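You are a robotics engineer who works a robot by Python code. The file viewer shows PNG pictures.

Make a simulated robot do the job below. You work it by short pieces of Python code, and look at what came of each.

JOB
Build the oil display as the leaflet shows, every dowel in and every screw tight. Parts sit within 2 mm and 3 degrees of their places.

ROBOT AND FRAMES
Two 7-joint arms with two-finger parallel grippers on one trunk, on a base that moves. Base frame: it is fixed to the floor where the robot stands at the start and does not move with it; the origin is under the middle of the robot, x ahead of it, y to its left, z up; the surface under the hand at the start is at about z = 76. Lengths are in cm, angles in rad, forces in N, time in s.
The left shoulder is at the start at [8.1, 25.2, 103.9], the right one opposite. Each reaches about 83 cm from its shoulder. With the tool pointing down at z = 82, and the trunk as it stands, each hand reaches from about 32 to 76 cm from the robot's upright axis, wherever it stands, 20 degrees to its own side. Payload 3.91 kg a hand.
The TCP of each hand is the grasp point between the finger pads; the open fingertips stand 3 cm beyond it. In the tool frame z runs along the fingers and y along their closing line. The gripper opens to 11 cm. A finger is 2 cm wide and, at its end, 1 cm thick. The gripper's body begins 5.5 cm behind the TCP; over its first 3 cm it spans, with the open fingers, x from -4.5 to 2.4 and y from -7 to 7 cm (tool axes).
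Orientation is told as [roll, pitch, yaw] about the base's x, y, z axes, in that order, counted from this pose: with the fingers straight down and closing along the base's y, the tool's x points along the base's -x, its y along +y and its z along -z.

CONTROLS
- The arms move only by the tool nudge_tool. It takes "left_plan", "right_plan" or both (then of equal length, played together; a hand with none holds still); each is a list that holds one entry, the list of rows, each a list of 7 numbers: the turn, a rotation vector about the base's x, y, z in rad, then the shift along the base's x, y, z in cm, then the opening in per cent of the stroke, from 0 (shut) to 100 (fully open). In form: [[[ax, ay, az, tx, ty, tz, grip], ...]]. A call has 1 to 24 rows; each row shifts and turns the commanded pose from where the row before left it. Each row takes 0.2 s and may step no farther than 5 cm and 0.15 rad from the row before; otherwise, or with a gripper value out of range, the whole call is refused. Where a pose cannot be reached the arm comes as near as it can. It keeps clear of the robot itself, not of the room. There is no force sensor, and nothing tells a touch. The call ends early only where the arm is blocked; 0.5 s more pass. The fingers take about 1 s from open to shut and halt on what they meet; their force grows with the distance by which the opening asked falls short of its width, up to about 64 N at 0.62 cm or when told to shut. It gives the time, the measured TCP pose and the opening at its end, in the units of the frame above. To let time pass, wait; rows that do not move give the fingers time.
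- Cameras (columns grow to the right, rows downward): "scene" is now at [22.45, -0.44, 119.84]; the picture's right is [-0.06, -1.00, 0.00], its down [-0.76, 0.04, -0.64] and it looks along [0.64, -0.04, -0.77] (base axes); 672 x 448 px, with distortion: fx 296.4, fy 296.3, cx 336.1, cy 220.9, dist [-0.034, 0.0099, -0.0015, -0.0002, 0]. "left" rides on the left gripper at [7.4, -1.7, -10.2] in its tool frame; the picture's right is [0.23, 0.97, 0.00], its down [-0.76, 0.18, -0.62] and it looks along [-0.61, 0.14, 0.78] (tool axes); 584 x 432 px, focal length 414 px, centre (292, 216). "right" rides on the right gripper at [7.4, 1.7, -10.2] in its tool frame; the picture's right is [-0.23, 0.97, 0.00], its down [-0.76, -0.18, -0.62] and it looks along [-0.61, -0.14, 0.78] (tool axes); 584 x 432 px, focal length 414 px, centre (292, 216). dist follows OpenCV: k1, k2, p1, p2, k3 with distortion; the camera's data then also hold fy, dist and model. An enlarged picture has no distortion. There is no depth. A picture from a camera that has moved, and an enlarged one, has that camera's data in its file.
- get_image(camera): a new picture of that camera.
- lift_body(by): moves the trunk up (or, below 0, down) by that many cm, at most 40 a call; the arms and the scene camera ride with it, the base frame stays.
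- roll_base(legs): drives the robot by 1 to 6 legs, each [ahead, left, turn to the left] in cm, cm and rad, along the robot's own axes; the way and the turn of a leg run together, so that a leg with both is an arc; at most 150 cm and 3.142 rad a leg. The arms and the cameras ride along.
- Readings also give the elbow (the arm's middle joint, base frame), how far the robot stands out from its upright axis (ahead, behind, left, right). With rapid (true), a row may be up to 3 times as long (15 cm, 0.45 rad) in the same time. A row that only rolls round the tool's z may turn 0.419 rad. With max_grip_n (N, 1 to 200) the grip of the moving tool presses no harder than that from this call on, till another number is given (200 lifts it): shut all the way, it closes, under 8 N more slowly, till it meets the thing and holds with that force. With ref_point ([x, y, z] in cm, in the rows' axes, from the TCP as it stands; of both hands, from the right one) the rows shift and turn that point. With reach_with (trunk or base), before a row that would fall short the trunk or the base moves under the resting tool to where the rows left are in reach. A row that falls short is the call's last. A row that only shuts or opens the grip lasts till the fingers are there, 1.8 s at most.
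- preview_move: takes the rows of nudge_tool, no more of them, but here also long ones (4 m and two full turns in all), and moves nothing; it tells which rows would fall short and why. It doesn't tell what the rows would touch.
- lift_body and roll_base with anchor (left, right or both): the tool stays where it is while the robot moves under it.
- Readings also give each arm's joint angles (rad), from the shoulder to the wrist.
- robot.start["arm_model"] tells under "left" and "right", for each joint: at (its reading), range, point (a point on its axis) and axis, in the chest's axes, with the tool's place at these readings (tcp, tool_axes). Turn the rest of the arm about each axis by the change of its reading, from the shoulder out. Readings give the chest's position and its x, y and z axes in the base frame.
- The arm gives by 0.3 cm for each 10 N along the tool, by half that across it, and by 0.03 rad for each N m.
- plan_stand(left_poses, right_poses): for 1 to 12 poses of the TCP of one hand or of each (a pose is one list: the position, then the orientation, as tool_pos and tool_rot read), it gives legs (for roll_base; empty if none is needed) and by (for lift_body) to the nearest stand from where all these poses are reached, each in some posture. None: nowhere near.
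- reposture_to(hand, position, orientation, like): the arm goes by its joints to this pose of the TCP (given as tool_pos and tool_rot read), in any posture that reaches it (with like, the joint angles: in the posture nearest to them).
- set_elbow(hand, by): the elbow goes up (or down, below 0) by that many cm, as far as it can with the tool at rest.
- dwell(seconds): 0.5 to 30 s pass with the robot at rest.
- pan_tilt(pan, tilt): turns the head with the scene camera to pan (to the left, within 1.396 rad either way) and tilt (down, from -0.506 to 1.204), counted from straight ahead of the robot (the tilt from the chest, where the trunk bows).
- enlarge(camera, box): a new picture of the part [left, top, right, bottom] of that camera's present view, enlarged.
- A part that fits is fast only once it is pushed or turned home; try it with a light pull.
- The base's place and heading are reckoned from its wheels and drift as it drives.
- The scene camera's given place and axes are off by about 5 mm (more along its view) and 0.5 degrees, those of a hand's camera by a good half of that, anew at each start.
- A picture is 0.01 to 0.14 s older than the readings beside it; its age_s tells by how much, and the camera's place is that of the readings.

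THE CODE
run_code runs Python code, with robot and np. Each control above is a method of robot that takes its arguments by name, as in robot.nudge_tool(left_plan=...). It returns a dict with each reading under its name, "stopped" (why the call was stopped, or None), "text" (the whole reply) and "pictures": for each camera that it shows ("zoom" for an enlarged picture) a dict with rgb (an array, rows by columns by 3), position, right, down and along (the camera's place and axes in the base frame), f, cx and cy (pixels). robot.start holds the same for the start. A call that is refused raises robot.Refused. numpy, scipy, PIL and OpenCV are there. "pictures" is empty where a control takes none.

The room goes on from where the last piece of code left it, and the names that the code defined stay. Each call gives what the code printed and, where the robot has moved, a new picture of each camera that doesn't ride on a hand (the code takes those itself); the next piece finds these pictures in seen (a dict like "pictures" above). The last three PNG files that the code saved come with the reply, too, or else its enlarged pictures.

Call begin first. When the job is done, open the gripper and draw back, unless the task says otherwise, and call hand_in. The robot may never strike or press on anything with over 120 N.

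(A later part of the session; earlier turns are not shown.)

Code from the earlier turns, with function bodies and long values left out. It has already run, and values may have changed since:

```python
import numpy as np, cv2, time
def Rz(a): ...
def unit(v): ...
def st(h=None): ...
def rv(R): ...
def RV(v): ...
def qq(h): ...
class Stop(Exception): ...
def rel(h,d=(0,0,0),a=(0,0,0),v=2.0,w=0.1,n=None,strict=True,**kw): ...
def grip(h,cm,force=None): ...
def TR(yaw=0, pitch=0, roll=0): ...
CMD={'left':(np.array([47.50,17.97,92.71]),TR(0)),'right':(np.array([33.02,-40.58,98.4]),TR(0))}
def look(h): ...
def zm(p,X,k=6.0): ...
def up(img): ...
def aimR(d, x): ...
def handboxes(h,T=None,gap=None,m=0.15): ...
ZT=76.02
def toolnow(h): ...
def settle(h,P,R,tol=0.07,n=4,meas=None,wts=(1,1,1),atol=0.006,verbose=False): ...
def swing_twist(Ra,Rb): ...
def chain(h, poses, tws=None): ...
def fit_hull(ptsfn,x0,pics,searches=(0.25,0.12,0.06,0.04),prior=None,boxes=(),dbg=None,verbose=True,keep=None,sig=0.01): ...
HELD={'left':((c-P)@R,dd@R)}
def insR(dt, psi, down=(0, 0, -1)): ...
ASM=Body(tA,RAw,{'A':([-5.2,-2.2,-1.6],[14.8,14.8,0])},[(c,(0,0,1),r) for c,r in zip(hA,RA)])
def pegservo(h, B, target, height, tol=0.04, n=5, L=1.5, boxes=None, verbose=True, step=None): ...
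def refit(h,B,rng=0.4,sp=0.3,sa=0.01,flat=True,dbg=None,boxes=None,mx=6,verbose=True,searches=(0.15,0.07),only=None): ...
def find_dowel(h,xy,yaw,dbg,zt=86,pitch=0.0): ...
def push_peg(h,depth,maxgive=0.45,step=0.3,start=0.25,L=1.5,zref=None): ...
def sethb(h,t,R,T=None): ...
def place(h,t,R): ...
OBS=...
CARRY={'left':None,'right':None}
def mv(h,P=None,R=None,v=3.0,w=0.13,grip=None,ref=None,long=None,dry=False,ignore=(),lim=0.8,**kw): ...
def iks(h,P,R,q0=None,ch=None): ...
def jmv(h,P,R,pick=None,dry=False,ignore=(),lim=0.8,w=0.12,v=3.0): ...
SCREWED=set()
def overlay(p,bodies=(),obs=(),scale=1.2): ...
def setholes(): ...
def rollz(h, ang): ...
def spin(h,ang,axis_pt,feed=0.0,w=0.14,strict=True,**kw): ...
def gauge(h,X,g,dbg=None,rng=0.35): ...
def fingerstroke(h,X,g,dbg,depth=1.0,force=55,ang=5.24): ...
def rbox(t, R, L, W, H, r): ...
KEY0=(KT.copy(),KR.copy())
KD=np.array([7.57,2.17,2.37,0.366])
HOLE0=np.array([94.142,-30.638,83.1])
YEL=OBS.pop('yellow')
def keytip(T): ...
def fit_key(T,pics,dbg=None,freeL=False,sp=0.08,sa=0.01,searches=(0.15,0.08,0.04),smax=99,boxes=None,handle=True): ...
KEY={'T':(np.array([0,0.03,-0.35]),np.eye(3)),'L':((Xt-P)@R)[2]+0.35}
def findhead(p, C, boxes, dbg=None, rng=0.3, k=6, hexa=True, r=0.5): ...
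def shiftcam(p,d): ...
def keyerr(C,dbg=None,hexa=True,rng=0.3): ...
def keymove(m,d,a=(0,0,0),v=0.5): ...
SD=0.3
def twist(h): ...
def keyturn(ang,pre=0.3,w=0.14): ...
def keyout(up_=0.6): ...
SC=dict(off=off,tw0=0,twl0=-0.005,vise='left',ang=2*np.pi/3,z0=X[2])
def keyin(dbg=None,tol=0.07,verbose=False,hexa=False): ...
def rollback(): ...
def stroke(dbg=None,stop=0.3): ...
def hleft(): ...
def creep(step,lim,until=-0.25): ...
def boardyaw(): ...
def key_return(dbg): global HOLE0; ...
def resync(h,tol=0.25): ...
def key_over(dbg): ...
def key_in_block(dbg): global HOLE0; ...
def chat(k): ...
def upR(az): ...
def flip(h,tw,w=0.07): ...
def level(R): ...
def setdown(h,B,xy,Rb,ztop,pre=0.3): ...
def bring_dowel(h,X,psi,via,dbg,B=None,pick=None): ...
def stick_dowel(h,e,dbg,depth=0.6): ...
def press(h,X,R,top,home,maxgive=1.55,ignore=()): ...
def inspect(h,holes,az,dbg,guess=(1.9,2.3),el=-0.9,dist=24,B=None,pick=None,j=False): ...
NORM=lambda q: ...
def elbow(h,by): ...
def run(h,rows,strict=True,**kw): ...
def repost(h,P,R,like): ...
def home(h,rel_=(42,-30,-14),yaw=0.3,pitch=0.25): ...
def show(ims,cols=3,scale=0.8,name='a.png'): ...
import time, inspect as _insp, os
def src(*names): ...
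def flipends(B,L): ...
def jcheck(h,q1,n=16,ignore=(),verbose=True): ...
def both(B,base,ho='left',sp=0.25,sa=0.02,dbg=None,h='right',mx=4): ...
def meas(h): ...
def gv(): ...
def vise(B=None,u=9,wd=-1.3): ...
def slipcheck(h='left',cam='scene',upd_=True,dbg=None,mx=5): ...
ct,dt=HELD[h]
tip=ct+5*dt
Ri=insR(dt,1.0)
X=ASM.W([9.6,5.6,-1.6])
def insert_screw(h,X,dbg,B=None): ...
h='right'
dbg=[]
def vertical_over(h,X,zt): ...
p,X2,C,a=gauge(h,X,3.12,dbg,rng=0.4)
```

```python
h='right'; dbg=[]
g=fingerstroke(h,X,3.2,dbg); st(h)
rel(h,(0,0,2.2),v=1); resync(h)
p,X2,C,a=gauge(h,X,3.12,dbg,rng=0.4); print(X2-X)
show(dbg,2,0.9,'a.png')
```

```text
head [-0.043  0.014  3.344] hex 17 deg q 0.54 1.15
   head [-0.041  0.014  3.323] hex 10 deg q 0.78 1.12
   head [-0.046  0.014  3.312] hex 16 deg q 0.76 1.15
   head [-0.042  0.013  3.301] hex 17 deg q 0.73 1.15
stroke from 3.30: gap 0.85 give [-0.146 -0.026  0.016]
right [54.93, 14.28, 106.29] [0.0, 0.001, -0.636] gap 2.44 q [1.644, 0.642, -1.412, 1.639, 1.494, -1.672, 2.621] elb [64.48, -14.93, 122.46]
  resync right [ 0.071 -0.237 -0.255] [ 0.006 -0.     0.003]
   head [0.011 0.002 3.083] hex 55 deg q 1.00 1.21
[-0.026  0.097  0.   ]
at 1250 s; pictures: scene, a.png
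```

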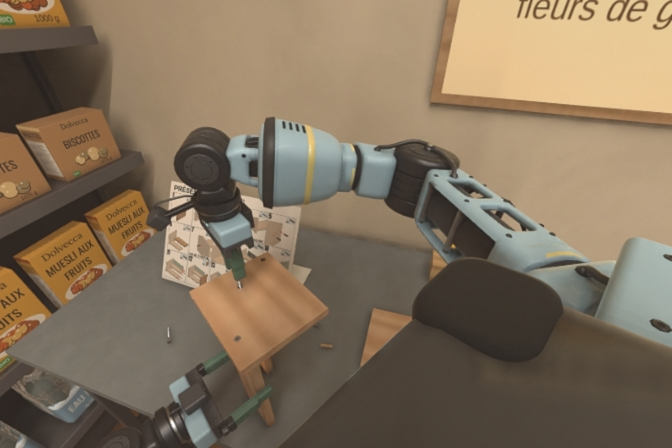

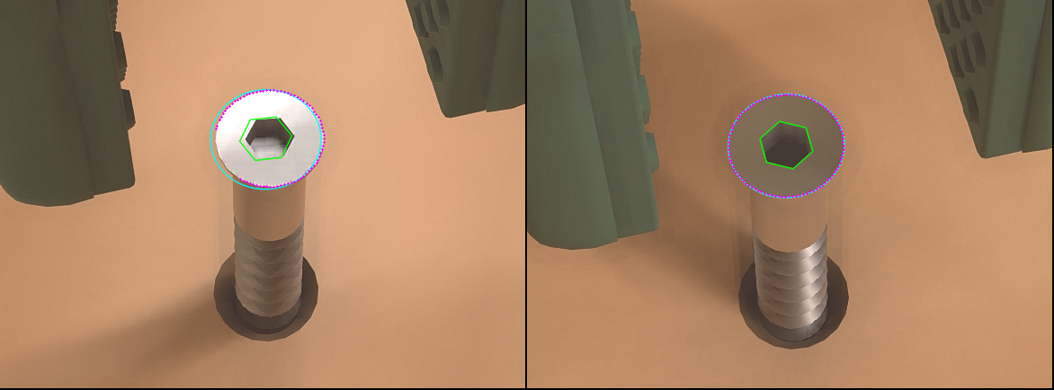

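```python
h='right'; XS=X2.copy(); CS=C.copy()
lib='''
def key_measure(dbg):
    h='right'; Rk=TR(np.arctan2(-KEY0[1][1,0],-KEY0[1][0,0]),0); t0=np.r_[HOLE0[:2],89.68]; R0k=KEY0[1]; pics=[]
    for dy in (-0.9,0):
        R=Rz(dy)@Rk; mv(h,t0+[0,0,4.6],R,long=False); p=look(h); pics.append(zm(p,t0+[0,0,-2.2],2.2))
    F=lambda x:(t0+x[:3],RV(x[3:6])@R0k)
    def pts(x,p): t,R=F(x); return [rbox(t,R,*KD)]
    def prior(x):
        t,R=F(x); s=(HOLE0[2]-t[2])/R[2,2]; e=(t+s*R[:,2]-HOLE0)[:2]
        return np.r_[x[:3]/[0.6,0.6,0.1],x[3:6]/[0.08,0.08,0.1],e/0.25]
    def keep(X): t,R=F(xx); return (X-t)@R[:,2]<2.3
    xx=np.zeros(6); d_=[]
    for se in (0.6,0.35,0.2,0.1,0.05):
        d_=[]; xx=fit_hull(pts,xx,pics,(se,),prior=prior,boxes=handboxes(h,pics[0]['tool'])+handboxes(h,pics[1]['tool']) if 0 else [],dbg=d_,keep=keep,verbose=False)
    dbg+=[up(i) for i in d_]; t,R=F(xx); print('key top',t,'axis',R[:,2],'x',xx,'q %.2f'%fit_hull.q); return t,R
'''
exec(lib); open('lib38.py','w').write(lib)
src('rbox','fit_hull','hull_edges','hexpts'); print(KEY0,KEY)
rel(h,(0,0,3)); rollz(h,qq(h)[6]-0.3); resync(h); grip(h,11)
Rk=TR(np.arctan2(-KEY0[1][1,0],-KEY0[1][0,0]),0)
mv(h,[68,-10,110],Rk,long=False); mv(h,[86,-26,100],Rk); resync(h); st(h)
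```

```text
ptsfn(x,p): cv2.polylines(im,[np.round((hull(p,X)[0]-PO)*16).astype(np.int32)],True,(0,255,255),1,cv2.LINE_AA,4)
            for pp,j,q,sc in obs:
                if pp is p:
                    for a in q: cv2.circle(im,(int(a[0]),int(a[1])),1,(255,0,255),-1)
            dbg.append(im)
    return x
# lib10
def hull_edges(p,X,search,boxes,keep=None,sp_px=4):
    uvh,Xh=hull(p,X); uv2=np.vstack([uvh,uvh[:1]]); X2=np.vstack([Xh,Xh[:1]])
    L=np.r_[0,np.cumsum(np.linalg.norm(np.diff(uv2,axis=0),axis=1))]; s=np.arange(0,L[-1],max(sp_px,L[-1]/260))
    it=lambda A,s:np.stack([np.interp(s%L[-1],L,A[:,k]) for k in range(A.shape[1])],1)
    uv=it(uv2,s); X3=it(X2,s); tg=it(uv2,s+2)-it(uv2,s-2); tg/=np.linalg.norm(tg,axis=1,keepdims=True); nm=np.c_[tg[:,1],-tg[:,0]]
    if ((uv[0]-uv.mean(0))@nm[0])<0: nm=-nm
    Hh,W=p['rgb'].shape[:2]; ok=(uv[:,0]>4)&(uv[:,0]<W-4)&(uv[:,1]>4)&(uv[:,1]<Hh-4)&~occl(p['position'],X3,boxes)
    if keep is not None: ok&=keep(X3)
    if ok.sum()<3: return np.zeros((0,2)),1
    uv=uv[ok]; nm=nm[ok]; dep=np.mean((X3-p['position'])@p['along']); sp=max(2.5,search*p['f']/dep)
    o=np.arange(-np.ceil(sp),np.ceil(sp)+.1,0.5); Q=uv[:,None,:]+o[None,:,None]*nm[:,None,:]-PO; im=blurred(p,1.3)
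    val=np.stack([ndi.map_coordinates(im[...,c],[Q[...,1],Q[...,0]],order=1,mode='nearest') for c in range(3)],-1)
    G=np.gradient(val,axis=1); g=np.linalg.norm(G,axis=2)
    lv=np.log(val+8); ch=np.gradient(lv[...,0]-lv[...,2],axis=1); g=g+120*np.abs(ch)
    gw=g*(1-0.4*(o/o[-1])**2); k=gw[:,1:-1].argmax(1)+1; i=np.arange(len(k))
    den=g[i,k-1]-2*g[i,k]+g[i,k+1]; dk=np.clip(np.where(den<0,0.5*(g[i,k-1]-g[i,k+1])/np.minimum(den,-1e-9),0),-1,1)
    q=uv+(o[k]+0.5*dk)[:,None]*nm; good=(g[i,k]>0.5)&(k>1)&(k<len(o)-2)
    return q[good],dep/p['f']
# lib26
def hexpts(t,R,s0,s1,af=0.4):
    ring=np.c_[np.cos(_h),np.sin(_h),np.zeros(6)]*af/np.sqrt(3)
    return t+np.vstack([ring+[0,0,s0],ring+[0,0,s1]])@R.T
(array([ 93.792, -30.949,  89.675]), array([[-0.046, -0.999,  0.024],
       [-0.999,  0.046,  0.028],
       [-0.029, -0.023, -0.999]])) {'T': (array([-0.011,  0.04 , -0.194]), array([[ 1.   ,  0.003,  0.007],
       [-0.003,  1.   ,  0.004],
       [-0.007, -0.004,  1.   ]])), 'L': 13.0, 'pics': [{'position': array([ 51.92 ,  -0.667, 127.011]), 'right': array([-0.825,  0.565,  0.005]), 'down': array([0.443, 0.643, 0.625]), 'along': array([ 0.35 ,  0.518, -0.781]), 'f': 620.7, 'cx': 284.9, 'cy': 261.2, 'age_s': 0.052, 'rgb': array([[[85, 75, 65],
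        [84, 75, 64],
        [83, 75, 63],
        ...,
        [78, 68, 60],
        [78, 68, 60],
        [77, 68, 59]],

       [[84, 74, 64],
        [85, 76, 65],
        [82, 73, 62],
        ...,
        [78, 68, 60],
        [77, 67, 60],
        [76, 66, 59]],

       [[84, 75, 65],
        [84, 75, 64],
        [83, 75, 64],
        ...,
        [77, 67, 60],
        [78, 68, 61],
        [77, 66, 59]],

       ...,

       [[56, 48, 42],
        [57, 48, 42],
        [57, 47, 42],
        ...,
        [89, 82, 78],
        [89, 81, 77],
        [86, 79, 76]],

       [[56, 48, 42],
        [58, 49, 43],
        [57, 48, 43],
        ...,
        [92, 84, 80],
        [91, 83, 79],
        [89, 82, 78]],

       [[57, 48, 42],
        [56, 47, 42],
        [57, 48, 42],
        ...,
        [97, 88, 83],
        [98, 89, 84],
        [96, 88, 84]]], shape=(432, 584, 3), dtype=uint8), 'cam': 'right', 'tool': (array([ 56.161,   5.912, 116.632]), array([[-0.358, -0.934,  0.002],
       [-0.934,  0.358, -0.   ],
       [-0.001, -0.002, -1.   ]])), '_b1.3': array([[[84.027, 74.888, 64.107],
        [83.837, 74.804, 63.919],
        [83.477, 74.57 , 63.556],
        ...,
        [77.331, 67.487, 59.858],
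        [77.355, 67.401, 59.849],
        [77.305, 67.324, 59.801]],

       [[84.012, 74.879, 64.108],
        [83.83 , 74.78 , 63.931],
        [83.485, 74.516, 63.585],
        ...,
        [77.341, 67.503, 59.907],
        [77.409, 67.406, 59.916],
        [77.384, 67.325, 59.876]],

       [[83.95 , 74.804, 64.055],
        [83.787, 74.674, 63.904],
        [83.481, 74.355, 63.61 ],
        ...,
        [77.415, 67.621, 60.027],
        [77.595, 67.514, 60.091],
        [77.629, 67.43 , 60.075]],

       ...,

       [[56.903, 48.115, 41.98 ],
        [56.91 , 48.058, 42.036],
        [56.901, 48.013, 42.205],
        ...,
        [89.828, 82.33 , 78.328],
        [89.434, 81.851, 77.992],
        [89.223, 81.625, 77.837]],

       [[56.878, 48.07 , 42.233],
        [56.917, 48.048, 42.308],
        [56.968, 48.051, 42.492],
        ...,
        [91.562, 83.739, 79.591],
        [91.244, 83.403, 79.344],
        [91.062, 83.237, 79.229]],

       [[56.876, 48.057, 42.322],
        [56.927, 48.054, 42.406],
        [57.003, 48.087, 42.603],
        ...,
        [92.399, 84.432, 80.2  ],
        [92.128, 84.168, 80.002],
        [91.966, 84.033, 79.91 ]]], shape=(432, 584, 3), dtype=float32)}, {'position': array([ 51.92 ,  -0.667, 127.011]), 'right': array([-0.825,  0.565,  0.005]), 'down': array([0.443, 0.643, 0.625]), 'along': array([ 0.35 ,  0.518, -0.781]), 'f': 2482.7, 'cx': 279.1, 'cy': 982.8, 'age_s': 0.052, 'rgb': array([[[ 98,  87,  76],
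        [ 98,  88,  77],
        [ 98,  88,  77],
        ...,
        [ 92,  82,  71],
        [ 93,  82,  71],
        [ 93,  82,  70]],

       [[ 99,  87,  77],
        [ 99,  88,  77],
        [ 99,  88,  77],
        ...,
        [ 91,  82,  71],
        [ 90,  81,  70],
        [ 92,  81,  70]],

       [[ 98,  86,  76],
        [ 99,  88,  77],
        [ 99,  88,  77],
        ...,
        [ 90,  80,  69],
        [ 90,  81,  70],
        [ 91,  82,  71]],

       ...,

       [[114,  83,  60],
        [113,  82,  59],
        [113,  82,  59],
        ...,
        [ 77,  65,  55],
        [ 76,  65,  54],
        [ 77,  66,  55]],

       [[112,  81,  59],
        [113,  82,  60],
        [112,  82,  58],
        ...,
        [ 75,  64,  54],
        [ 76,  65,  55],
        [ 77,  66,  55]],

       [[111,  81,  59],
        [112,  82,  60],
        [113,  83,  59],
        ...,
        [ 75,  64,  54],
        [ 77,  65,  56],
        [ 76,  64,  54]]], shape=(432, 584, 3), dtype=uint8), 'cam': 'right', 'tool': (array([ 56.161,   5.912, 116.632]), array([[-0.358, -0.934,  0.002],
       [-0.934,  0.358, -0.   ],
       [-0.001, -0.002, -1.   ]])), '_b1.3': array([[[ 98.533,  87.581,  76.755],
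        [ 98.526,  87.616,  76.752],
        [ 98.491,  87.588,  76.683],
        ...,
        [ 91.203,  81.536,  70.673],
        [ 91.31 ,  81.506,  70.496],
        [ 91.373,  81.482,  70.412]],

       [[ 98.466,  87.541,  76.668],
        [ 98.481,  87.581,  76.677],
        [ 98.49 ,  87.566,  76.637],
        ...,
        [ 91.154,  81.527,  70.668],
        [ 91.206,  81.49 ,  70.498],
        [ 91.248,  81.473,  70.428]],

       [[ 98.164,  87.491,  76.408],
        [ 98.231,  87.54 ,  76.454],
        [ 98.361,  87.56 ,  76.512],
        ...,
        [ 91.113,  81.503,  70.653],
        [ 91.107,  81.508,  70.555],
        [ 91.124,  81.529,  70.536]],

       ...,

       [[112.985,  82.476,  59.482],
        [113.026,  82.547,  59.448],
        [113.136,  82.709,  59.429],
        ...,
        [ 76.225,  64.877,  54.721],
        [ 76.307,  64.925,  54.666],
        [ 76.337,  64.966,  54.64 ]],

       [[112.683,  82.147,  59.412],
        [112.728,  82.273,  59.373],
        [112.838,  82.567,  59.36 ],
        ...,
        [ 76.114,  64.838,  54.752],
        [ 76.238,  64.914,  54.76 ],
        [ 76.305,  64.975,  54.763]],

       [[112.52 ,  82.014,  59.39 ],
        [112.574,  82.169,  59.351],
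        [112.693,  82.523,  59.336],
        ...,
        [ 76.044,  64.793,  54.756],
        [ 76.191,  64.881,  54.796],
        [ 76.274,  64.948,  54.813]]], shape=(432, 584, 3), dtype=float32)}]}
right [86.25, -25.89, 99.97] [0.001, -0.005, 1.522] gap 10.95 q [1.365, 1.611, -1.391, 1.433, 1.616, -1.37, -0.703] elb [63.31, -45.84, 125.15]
at 1258 s; pictures: scene
```

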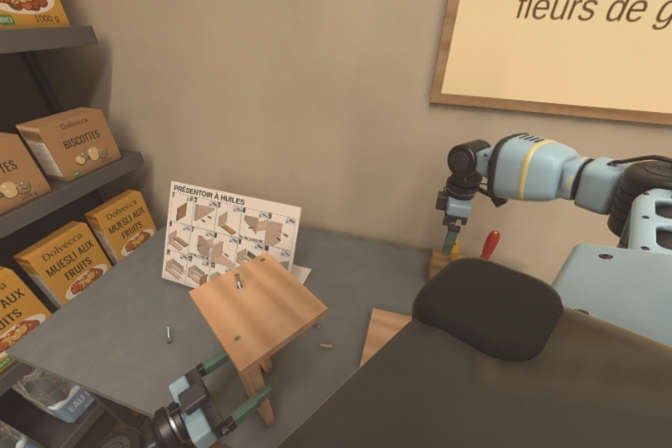

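```python
KEY.pop('pics',None)
dbg=[]; tk,Rkey=key_measure(dbg); show(dbg,2,1,'a.png')
```

```text
key top [ 93.981 -30.265  89.61 ] axis [ 0.006 -0.044 -0.999] x [-0.053  0.473 -0.07  -0.072  0.018  0.015] q 0.85
at 1262 s; pictures: scene, a.png
```

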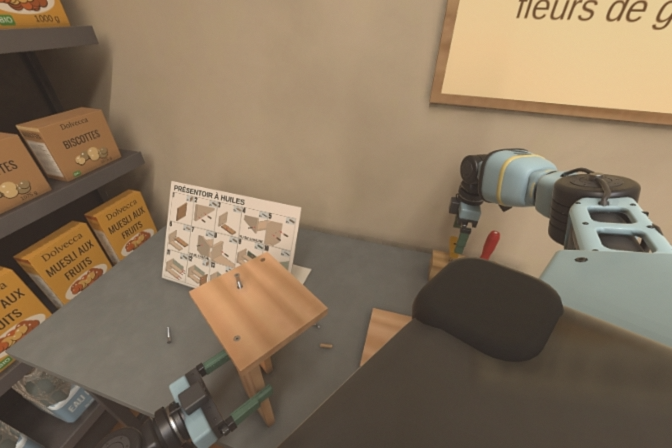

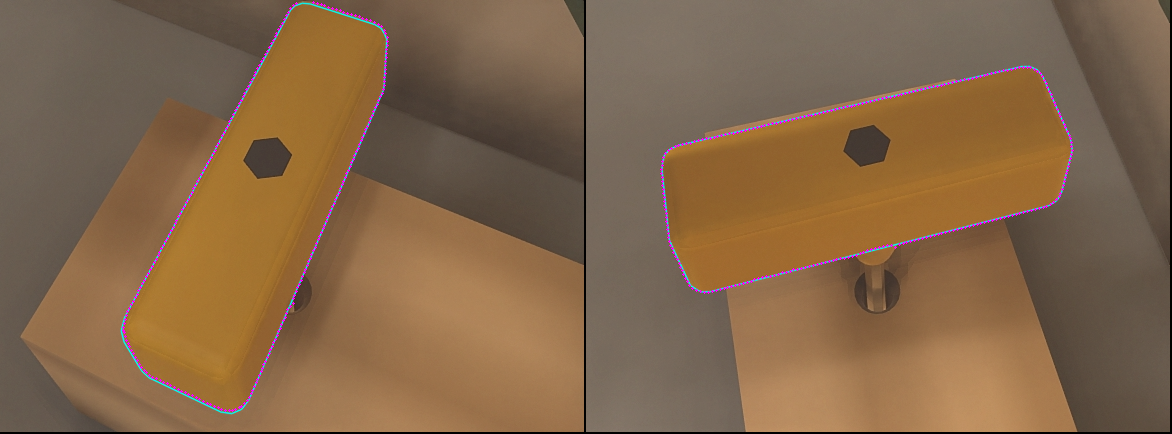

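```python
lib='''
def key_take(tk,Rkey,dbg):
    global YEL
    h='right'; Pg=tk+0.3*Rkey[:,2]
    if 'yellow' in OBS: YEL=OBS.pop('yellow')
    mv(h,Pg-4.3*Rkey[:,2],Rkey,long=False); settle(h,Pg-4.0*Rkey[:,2],Rkey,tol=0.1,atol=0.008,n=2)
    mv(h,CMD[h][0]+4.0*Rkey[:,2],v=1.0,lim=0.3); print(settle(h,Pg,Rkey,tol=0.06,atol=0.007,n=4,wts=(0.4,1,0.6)))
    g=grip(h,0,64); print('gap',g)
    if not 7.2<g<7.7: raise Stop('key gap %.2f'%g)
    off=toolnow(h)[0]-CMD[h][0]; rel(h,-3*Rkey[:,2],v=0.75); gv=toolnow(h)[0]-CMD[h][0]-off
    if np.linalg.norm(gv)>0.45: raise Stop('key binds %s'%gv)
    rel(h,-6*Rkey[:,2],v=1.5); resync(h)
    KEY['T']=(np.array([0,0.03,-0.25]),np.eye(3)); KEY['L']=13.0
    mv(h,[84,-22,102],TR(1.5,0)); p=look(h); P,R=p['tool']; d_=[]
    pics=[zm(p,P+R@[0,0,1],1.5),zm(p,P+R@[0,0,9.5],6)]
    KEY['T'],_=fit_key(p['tool'],pics,dbg=d_,sp=0.15,sa=0.03,searches=(0.3,0.15,0.08,0.04)); dbg+=[up(i) for i in d_]
    print('key in hand',KEY['T'][0],rv(KEY['T'][1]),'tip',keytip((np.zeros(3),np.eye(3))),'q %.2f'%fit_hull.q)
'''
exec(lib); open('lib39.py','w').write(lib)
dbg=[]; key_take(tk,Rkey,dbg); show(dbg,2,1,'a.png')
```

```text
(array([-0.081, -0.007, -0.051]), array([-0.002, -0.006,  0.   ]))
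gap 7.5
  resync right [0.178 0.151 0.144] [ 0.003  0.001 -0.002]
key in hand [ 0.147  0.057 -0.267] [ 0.007 -0.032 -0.002] tip [-0.27  -0.038 12.726] q 0.95
at 1271 s; pictures: scene, a.png
```

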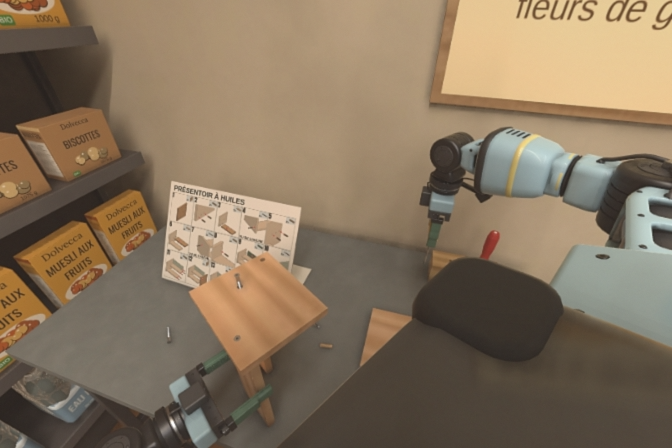

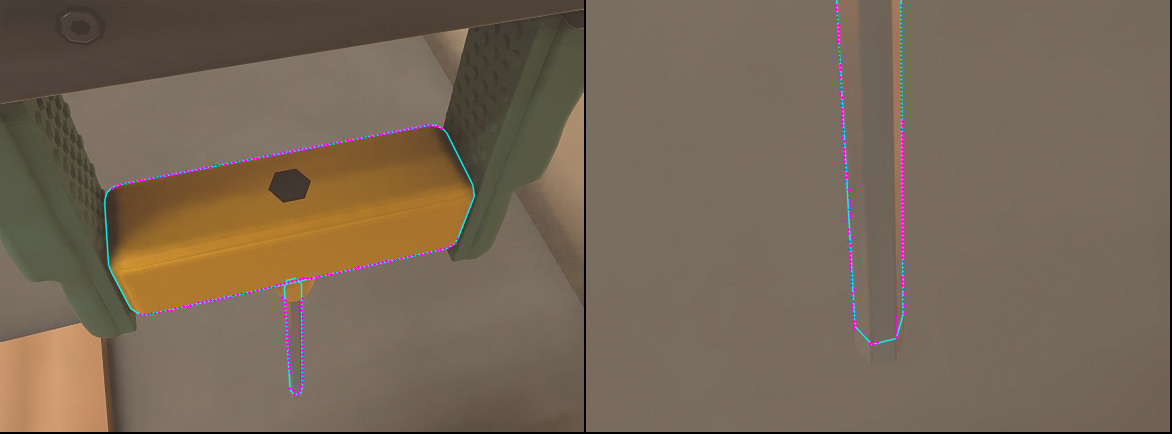

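```python
h='right'
mv(h,[70,-8,118],TR(1.3,0)); mv(h,np.r_[XS[:2]+[-1,-5.0],XS[2]+19],TR(1.0,0)); resync(h); st(h)
KEY['T']=(np.array([0.1,0.05,-0.25]),np.eye(3))
p=look(h); P,R=p['tool']; d_=[]
pics=[zm(p,P+R@[0,0,1],1.5),zm(p,P+R@[0,0,11],6)]
KEY['T'],_=fit_key(p['tool'],pics,dbg=d_,sp=0.1,sa=0.015,searches=(0.15,0.08,0.04))
print('key in hand',KEY['T'][0],rv(KEY['T'][1]),'tip',keytip((np.zeros(3),np.eye(3))),'q %.2f'%fit_hull.q)
show([up(i) for i in d_],2,1,'a.png')
```

```text
resync right [-0.23  -0.149 -0.156] [-0.004 -0.003 -0.003]
right [53.78, 9.13, 120.3] [-0.005, 0.001, 0.998] gap 7.5 q [1.991, 0.735, -1.464, 1.763, 1.805, -1.803, 1.068] elb [64.95, -18.15, 131.34]
key in hand [ 0.1    0.053 -0.245] [ 0.004 -0.015 -0.005] tip [-0.093  0.005 12.754] q 0.94
at 1275 s; pictures: scene, a.png
```

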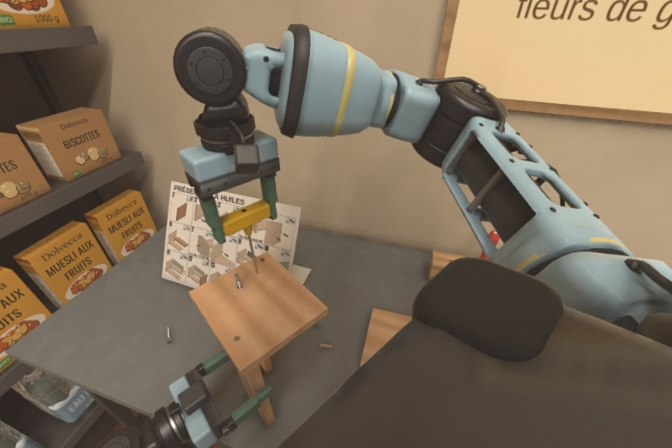

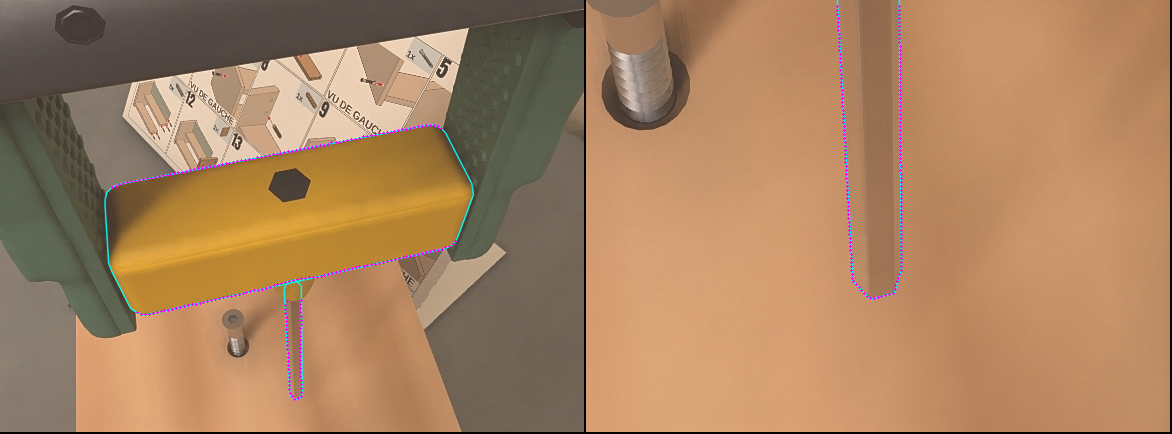

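```python
h='right'; dbg=[]
def key_start(C,X,h0,vise='left'):
    global SC
    h='right'; R=CMD[h][1]; tt=keytip((np.zeros(3),R)); mv(h,C+[0,0,1.6]-tt,R,v=1.5); rollz(h,qq(h)[6]+2.6); resync(h)
    T=toolnow(h); rel(h,C+[0,0,1.0]-keytip(T),v=1)
    SC=dict(off=np.zeros(3),tw0=0,twl0=0,vise=vise,ang=0,z0=X[2],h0=h0,C=C.copy())
key_start(CS,XS,CS[2]-XS[2]); print(SD)
m=keyin(dbg,hexa=True); keyturn(2.85-qq(h)[6])
stroke(dbg); stroke(dbg); print(hleft())
show(dbg,3,0.8,'a.png')
```

```text
0.3
  seat: depth 0.31 side 0.02 da -0.49 servo 3 give [-0.034  0.084  0.238]
  turned  283 head 2.87 twist 0.000 0.000 give [ 0.023 -0.009  0.332] q7 2.81
  seat: depth 0.33 side 0.02 da 0.00 servo 0 give [-0.106 -0.002  0.224]
  turned  584 head 2.55 twist 0.010 -0.002 give [-0.002 -0.02   0.258] q7 2.82
  seat: depth 0.26 side 0.00 da 0.00 servo 1 give [-0.075 -0.046  0.285]
  turned  885 head 2.34 twist 0.008 -0.002 give [-0.209 -0.021  0.306] q7 2.82
2.3451384770763704
at 1322 s; pictures: scene, a.png
```

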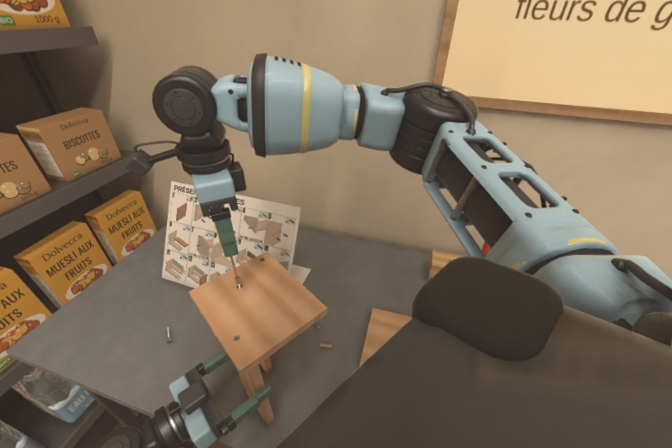

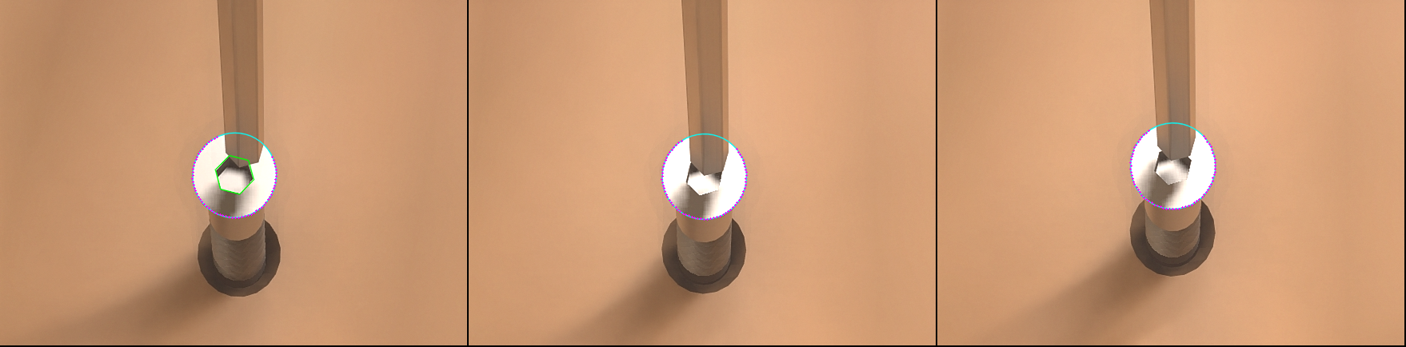

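```python
dbg=[]; t0=time.time()
while hleft()>0.33 and time.time()-t0<130: stroke(dbg)
print(hleft()); slipcheck(cam=None); show(dbg[-3:],3,0.8,'a.png')
```

```text
seat: depth 0.29 side 0.01 da 0.00 servo 1 give [-0.039  0.029  0.256]
  turned 1186 head 2.01 twist 0.021 -0.002 give [0.035 0.029 0.213] q7 2.81
  seat: depth 0.26 side 0.01 da 0.00 servo 3 give [ 0.103 -0.117  0.291]
  turned 1490 head 1.86 twist 0.029 -0.004 give [ 0.004 -0.063  0.369] q7 2.81
  seat: depth 0.32 side 0.01 da 0.00 servo 2 give [-0.188 -0.002  0.232]
  turned 1793 head 1.62 twist 0.019 -0.010 give [-0.025 -0.004  0.324] q7 2.82
1.588907377283278
in-hand turn (tool axes) [-0.013  0.014 -0.001] shift [ 0.   -0.01  0.  ] q 1.00
at 1371 s; pictures: scene, a.png
```

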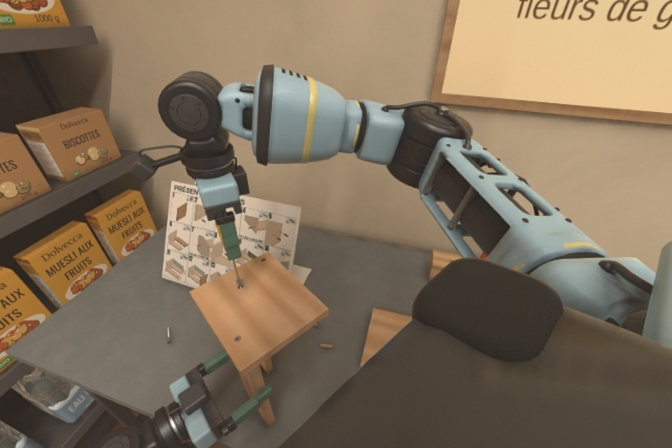

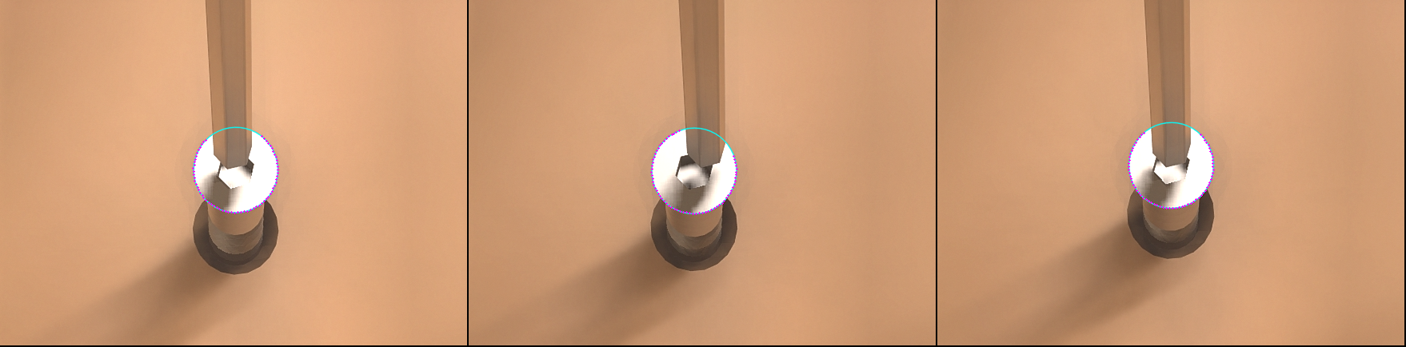

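```python
dbg=[]; t0=time.time()
while hleft()>0.33 and time.time()-t0<120: stroke(dbg)
print(hleft()); slipcheck(cam=None); show(dbg[-3:],3,0.6,'a.png')
```

```text
seat: depth 0.31 side 0.01 da 0.00 servo 2 give [-0.067  0.009  0.241]
  turned 2096 head 1.29 twist 0.029 -0.007 give [-0.068 -0.045  0.234] q7 2.80
  seat: depth 0.20 side 0.03 da 0.00 servo 1 give [ 0.038 -0.034  0.352]
  turned 2400 head 1.12 twist 0.031 -0.005 give [-0.066 -0.066  0.281] q7 2.81
  seat: depth 0.28 side 0.01 da 0.00 servo 0 give [-0.055 -0.011  0.268]
  turned 2704 head 0.84 twist 0.030 -0.008 give [-0.211 -0.001  0.258] q7 2.81
0.8295249166752878
in-hand turn (tool axes) [-0.013  0.015 -0.001] shift [ 0.   -0.01  0.  ] q 1.00
at 1418 s; pictures: scene, a.png
```

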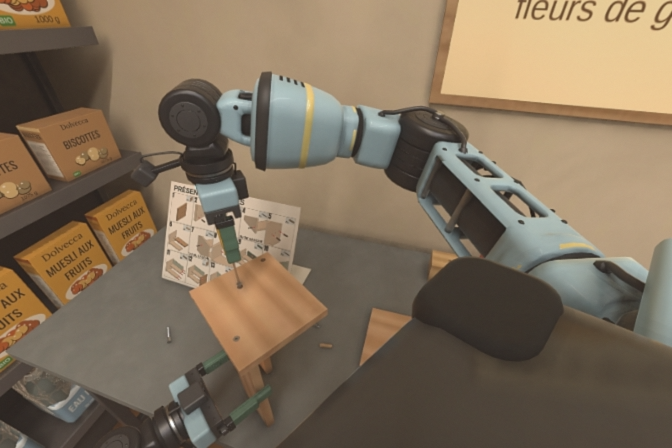

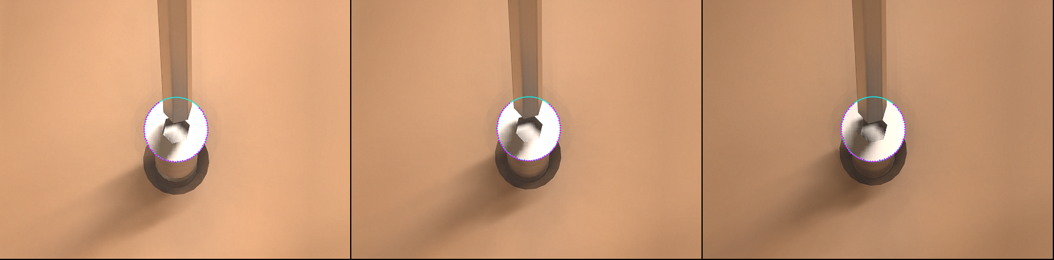

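```python
dbg=[]; t0=time.time()
while hleft()>0.33 and time.time()-t0<120: stroke(dbg)
print(hleft()); slipcheck(cam=None); show(dbg[-3:],3,0.6,'a.png')
```

```text
seat: depth 0.25 side 0.02 da 0.00 servo 0 give [ 0.117 -0.109  0.301]
  turned 3008 head 0.56 twist 0.033 -0.009 give [ 0.109 -0.014  0.223] q7 2.81
  seat: depth 0.29 side 0.01 da 0.00 servo 0 give [-0.011 -0.046  0.261]
  turned 3312 head 0.30 twist 0.035 -0.010 give [-0.068 -0.106  0.277] q7 2.80
0.32320627908178157
in-hand turn (tool axes) [-0.013  0.016 -0.001] shift [ 0.   -0.01  0.01] q 1.00
at 1448 s; pictures: scene, a.png
```

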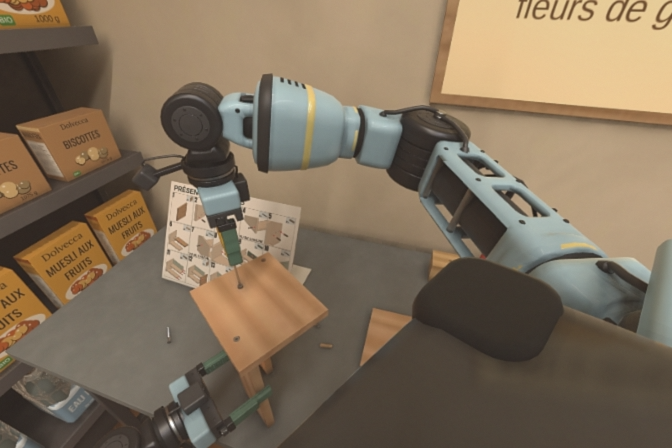

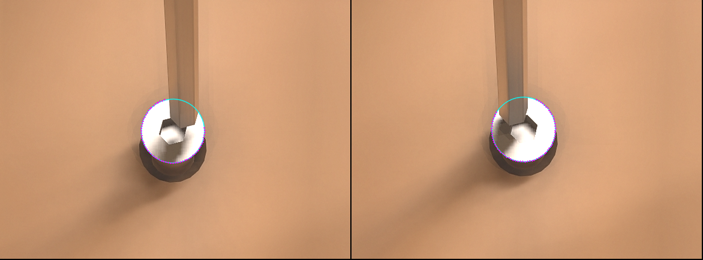

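```python
dbg=[]
stroke(dbg,stop=0.1); keyout(0.7); rollback(); keyin(dbg)
creep(0.26,0.052,until=-0.2); print(hleft(),SC['tw'])
show(dbg[-3:],3,0.6,'a.png')
```

```text
seat: depth 0.30 side 0.01 da 0.00 servo 0 give [ 0.07  -0.002  0.253]
  turned 3579 head 0.11 twist 0.038 -0.014 give [-0.028 -0.055  0.335] q7 2.15
  seat: depth 0.28 side 0.01 da 0.00 servo 0 give [-0.094  0.068  0.266]
  turned 3594 head 0.10 twist 0.038 -0.011 give [-0.087 -0.021  0.284] q7 -1.83
  turned 3609 head 0.10 twist 0.039 -0.012 give [-0.111  0.013  0.316] q7 -1.58
  turned 3624 head 0.09 twist 0.042 -0.013 give [-0.072  0.049  0.298] q7 -1.32
  turned 3639 head 0.07 twist 0.039 -0.015 give [-0.083  0.01   0.29 ] q7 -1.06
  turned 3654 head 0.09 twist 0.037 -0.014 give [-0.024  0.08   0.333] q7 -0.81
  turned 3669 head 0.04 twist 0.038 -0.016 give [-0.061 -0.001  0.269] q7 -0.55
  turned 3684 head 0.02 twist 0.040 -0.015 give [-0.077  0.02   0.287] q7 -0.29
  turned 3699 head -0.02 twist 0.038 -0.015 give [-0.11   0.032  0.277] q7 -0.03
  turned 3713 head -0.00 twist 0.041 -0.016 give [-0.118  0.075  0.326] q7 0.22
  turned 3728 head -0.04 twist 0.036 -0.016 give [-0.035  0.07   0.276] q7 0.48
  turned 3743 head -0.03 twist 0.042 -0.016 give [-0.053  0.019  0.327] q7 0.74
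  turned 3758 head -0.02 twist 0.036 -0.015 give [0.026 0.052 0.324] q7 1.00
  turned 3773 head -0.06 twist 0.035 -0.017 give [-0.048 -0.019  0.273] q7 1.26
  turned 3788 head -0.08 twist 0.058 -0.022 give [-0.043 -0.027  0.285] q7 1.50
-0.07380232373070328 0.05780645468725651
at 1481 s; pictures: scene, a.png
```

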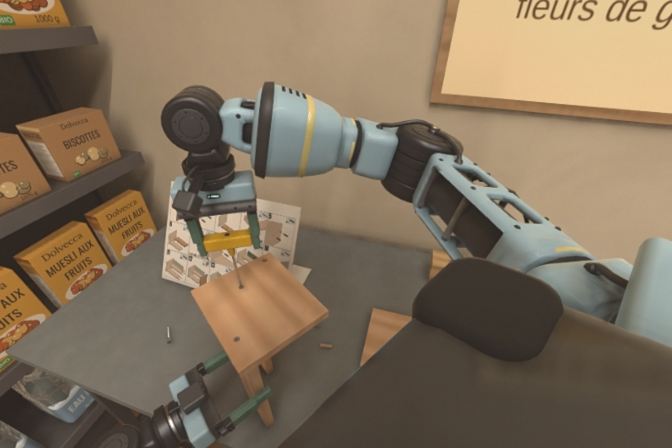

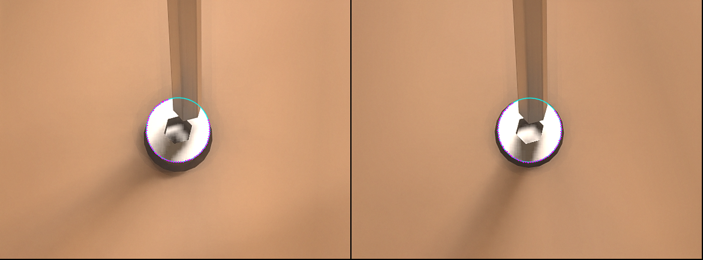

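```python
creep(0.052,0.094,until=hleft()-0.04); print(hleft(),SC['tw'],SC['twl']); slipcheck(cam=None)
```

```text
turned 3791 head -0.09 twist 0.061 -0.028 give [ 0.007 -0.071  0.297] q7 1.55
  turned 3794 head -0.07 twist 0.064 -0.034 give [-0.055 -0.012  0.318] q7 1.61
  turned 3797 head -0.09 twist 0.070 -0.039 give [-0.049 -0.05   0.279] q7 1.65
  turned 3800 head -0.07 twist 0.079 -0.041 give [ 0.017 -0.058  0.331] q7 1.69
  turned 3803 head -0.03 twist 0.085 -0.044 give [-0.045 -0.118  0.334] q7 1.74
  turned 3806 head -0.08 twist 0.085 -0.048 give [-0.038 -0.055  0.256] q7 1.79
  turned 3809 head -0.04 twist 0.090 -0.052 give [-0.115 -0.064  0.344] q7 1.84
  turned 3812 head -0.00 twist 0.093 -0.055 give [-0.127 -0.125  0.337] q7 1.89
  turned 3815 head -0.10 twist 0.104 -0.057 give [-0.098 -0.229  0.203] q7 1.93
-0.09614833678179657 0.10362342692271725 -0.05681949187516153
in-hand turn (tool axes) [-0.002  0.015 -0.002] shift [-0.   -0.   -0.04] q 1.00
at 1486 s; pictures: scene, 3633_zoom.png, 3634_zoom.png, 3635_zoom.png
```

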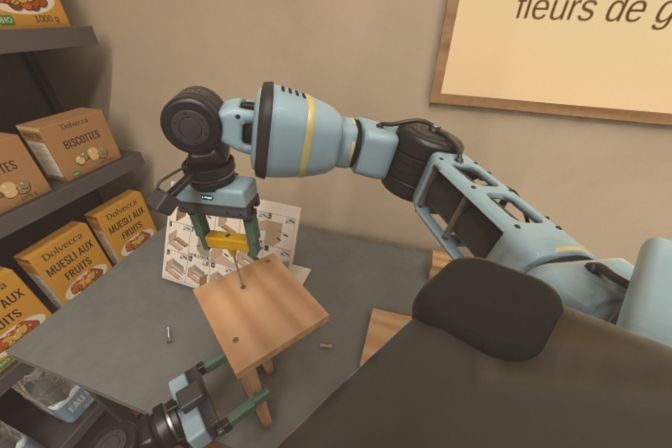

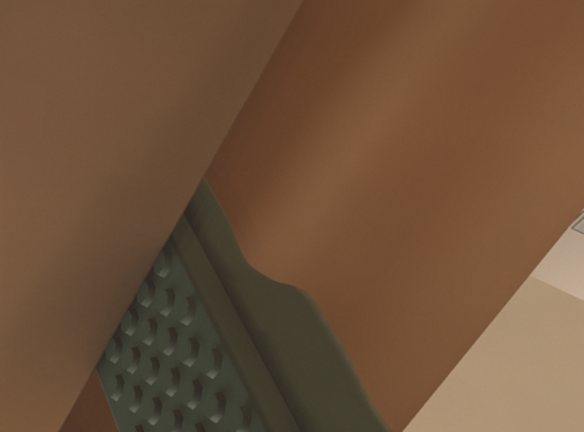

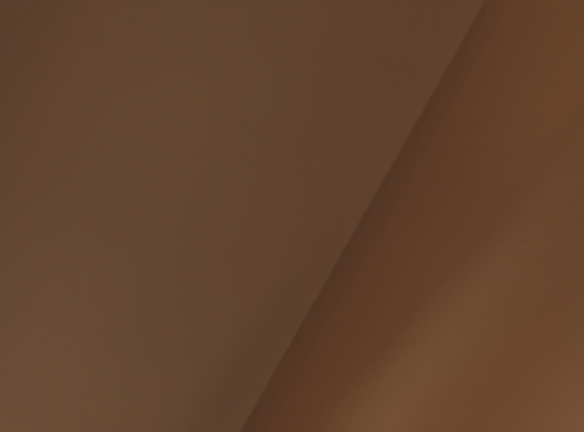

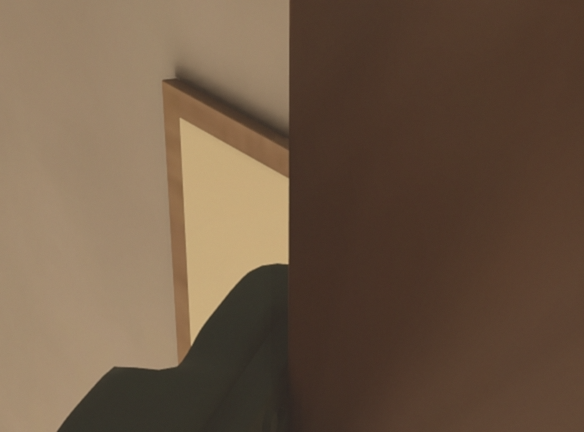

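```python
h='right'; dbg=[]
def key_done(dbg):
    h='right'; spin(h,SC['tw']-SC['twl']+0.02,keytip(CMD[h])); print('left twist',twist('left'),'right',twist(h)-SC['tw0'])
    rel(h,(0,0,1.6),v=0.4); resync(h); p=look(h); dbg.append(up(zm(p,SC['C'],6)))
key_done(dbg); key_over(dbg); key_in_block(dbg); st(h); show(dbg,3,0.7,'a.png')
```

```text
left twist -0.006885710937475731 right 0.006501715391246086
  resync right [ 0.077  0.044 -1.161] [0.003 0.002 0.002]
  resync right [0.09  0.167 0.366] [ 0.002 -0.002 -0.002]
  hole [-0.095 -0.007  0.   ] err [-0.135 -0.059 -1.559] q 1.00
  hole [0.011 0.13  0.   ] err [ 0.019 -0.061 -0.015] q 1.00
  tip [ 93.964 -30.717  76.815] give [ 0.033 -0.179  0.122]
  resync right [ 0.018  0.035 -0.302] [ 0.003 -0.002 -0.003]
right [93.86, -31.03, 97.72] [-0.002, -0.003, 1.524] gap 11.0 q [1.503, 1.456, -1.593, 0.922, 1.714, -1.339, -1.073] elb [65.51, -41.59, 123.29]
at 1503 s; pictures: scene, a.png
```

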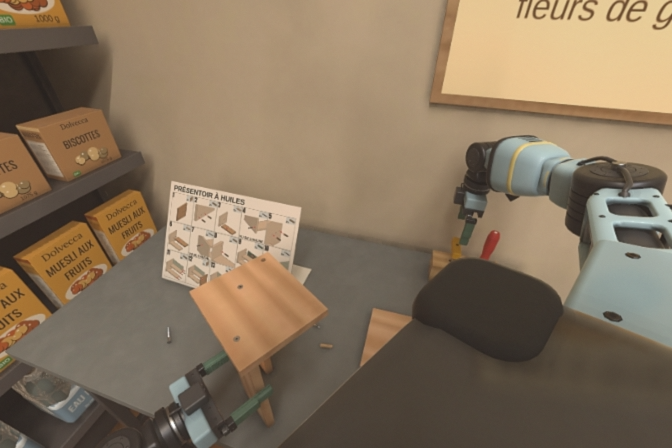

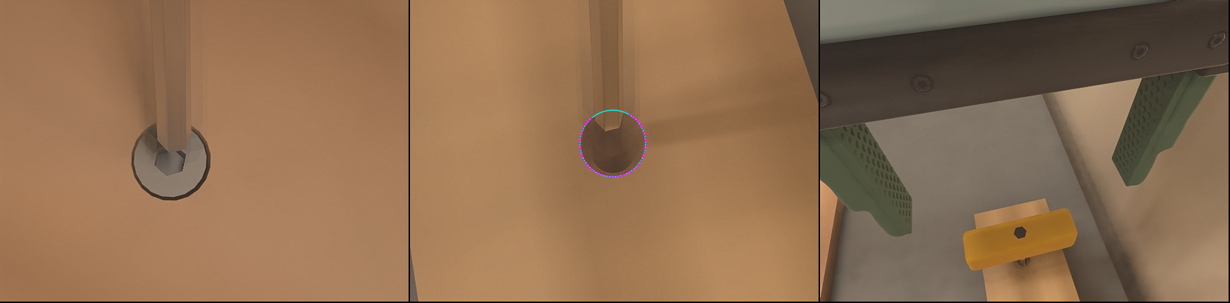

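```python
SCREWED.add(4); setholes()
mv('right',[80,-30,104],TR(0.8,0)); resync('right')
h='left'; t,R,T=slipcheck(cam=None); sethb(h,t,R,T)
P,R=CMD[h]; rel(h,(0,0,2.5),v=0.6); resync(h); t,R_,T=slipcheck(cam=None); sethb(h,t,R_,T)
Rl=aimR([np.cos(-0.59),np.sin(-0.59),0],[0,0,-1]); mv(h,[44,12,101],Rl,v=2,lim=1.5); resync(h)
flip(h,-np.pi); t,R,T=slipcheck(); sethb(h,t,R,T)
P,R=place(h,[48,17,ZT+1.6],upR(-0.56)); print([q.round(2) for q in iks(h,P,R) if NORM(q)]); print(chain(h,[(P+[0,0,6],R),(P,R)]))
```

```text
in-hand turn (tool axes) [-0.002  0.018 -0.002] shift [-0.   -0.01 -0.05] q 1.00
  resync left [ 0.132 -0.178 -0.212] [-0.001  0.001  0.002]
in-hand turn (tool axes) [-0.     0.002 -0.001] shift [0. 0. 0.] q 1.00
clear [(4.3, 'load', 'table', 10), (6.1, 'load', 'leaflet', 16), (10.5, 'load', 'B', 36), (11.1, 'load', 'ownarm', 0), (11.3, 'load', 'trunk', 35)] q [ 0.777  0.253 -0.942  1.55   2.014 -0.697  1.804]
left [43.75, 12.0, 100.86] [-0.912, 1.561, 1.642] gap 9.58 q [0.775, 0.258, -0.942, 1.56, 2.005, -0.698, 1.806] elb [-2.4, 18.08, 98.63]
in-hand turn (tool axes) [-0.     0.011 -0.002] shift [ 0.    0.01 -0.01] q 1.00 | scene: [-0.005 -0.001  0.003] q 0.84 up [-0.012 -0.002  1.   ]
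[array([ 0.83, -0.  , -0.87,  0.74,  2.26, -1.01,  1.19])]
every row is in reach
at 1517 s; pictures: scene, 3699_zoom.png, 3700_zoom.png, 3701_zoom.png
```

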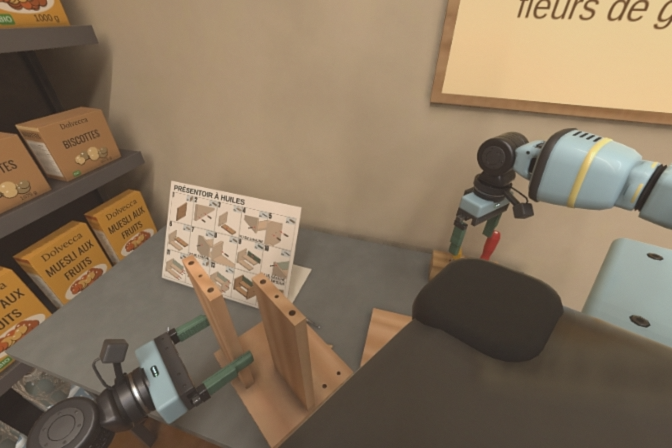

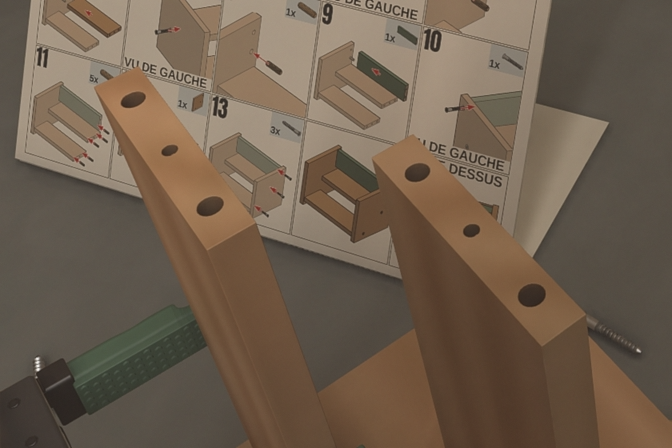

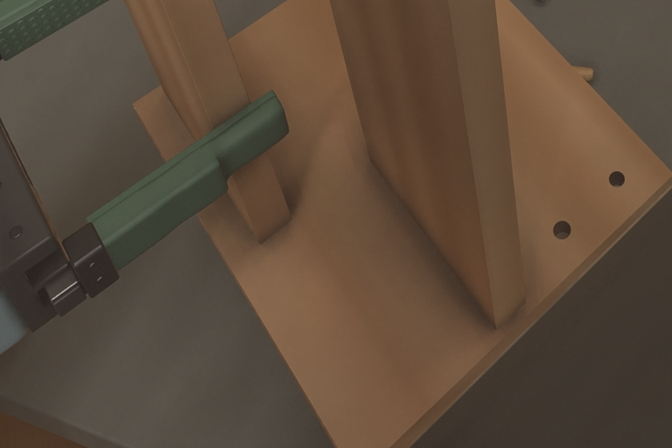

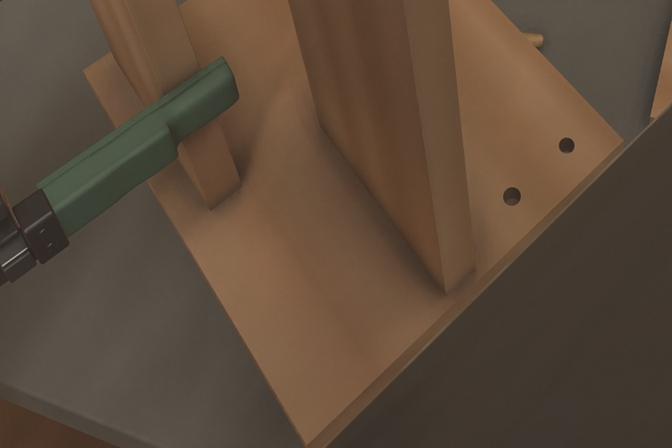

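```python
h='left'
def unvise(back=9):
    h='left'; rel(h,(0,0,0.2),v=0.3); grip(h,11); CARRY[h]=None; rel(h,-back*CMD[h][1][:,2],v=1.5); resync(h)
    p=refit(h,ASM,rng=0.6); ASM.R=level(ASM.R); print(ASM.t,np.arctan2(ASM.R[1,1],ASM.R[0,1])); return p
setdown(h,ASM,(48,17),upR(-0.56),ZT+1.6,pre=0.2); ASM.t[2]=ZT+1.6; ASM.R=level(ASM.R); p=unvise(); ASM.t[2]=ZT+1.6
h='right'; dbg=[overlay(p,[ASM])]; grip(h,4)
mv(h,[68,-12,100],TR(1.5,0)); c,d=find_dowel(h,(61.6,-0.2),1.5,dbg,zt=88); st(h)
show(dbg,2,0.8,'a.png')
```

```text
set down, give [ 0.053 -0.132  0.252] origin [48.157 16.881 77.589] tilt [-0.007  0.005]
fitbody segs 19 holes 0 med 0.0044 inl 0.99 x [ 0.002 -0.001  0.003 -0.084  0.062  0.071] sd [0.005 0.005 0.007]
[48.057 16.94  77.62 ] -0.5589084878789841
dowel at [61.834 -0.697 76.421] [-0.148  0.989  0.   ] L 3.20 W 0.84 q 1.00
right [60.87, -2.38, 87.81] [0.003, 0.004, 1.502] gap 4.05 q [1.403, 1.087, -1.702, 1.913, 1.262, -1.222, 0.389] elb [66.84, -30.21, 118.57]
at 1531 s; pictures: scene, a.png
```

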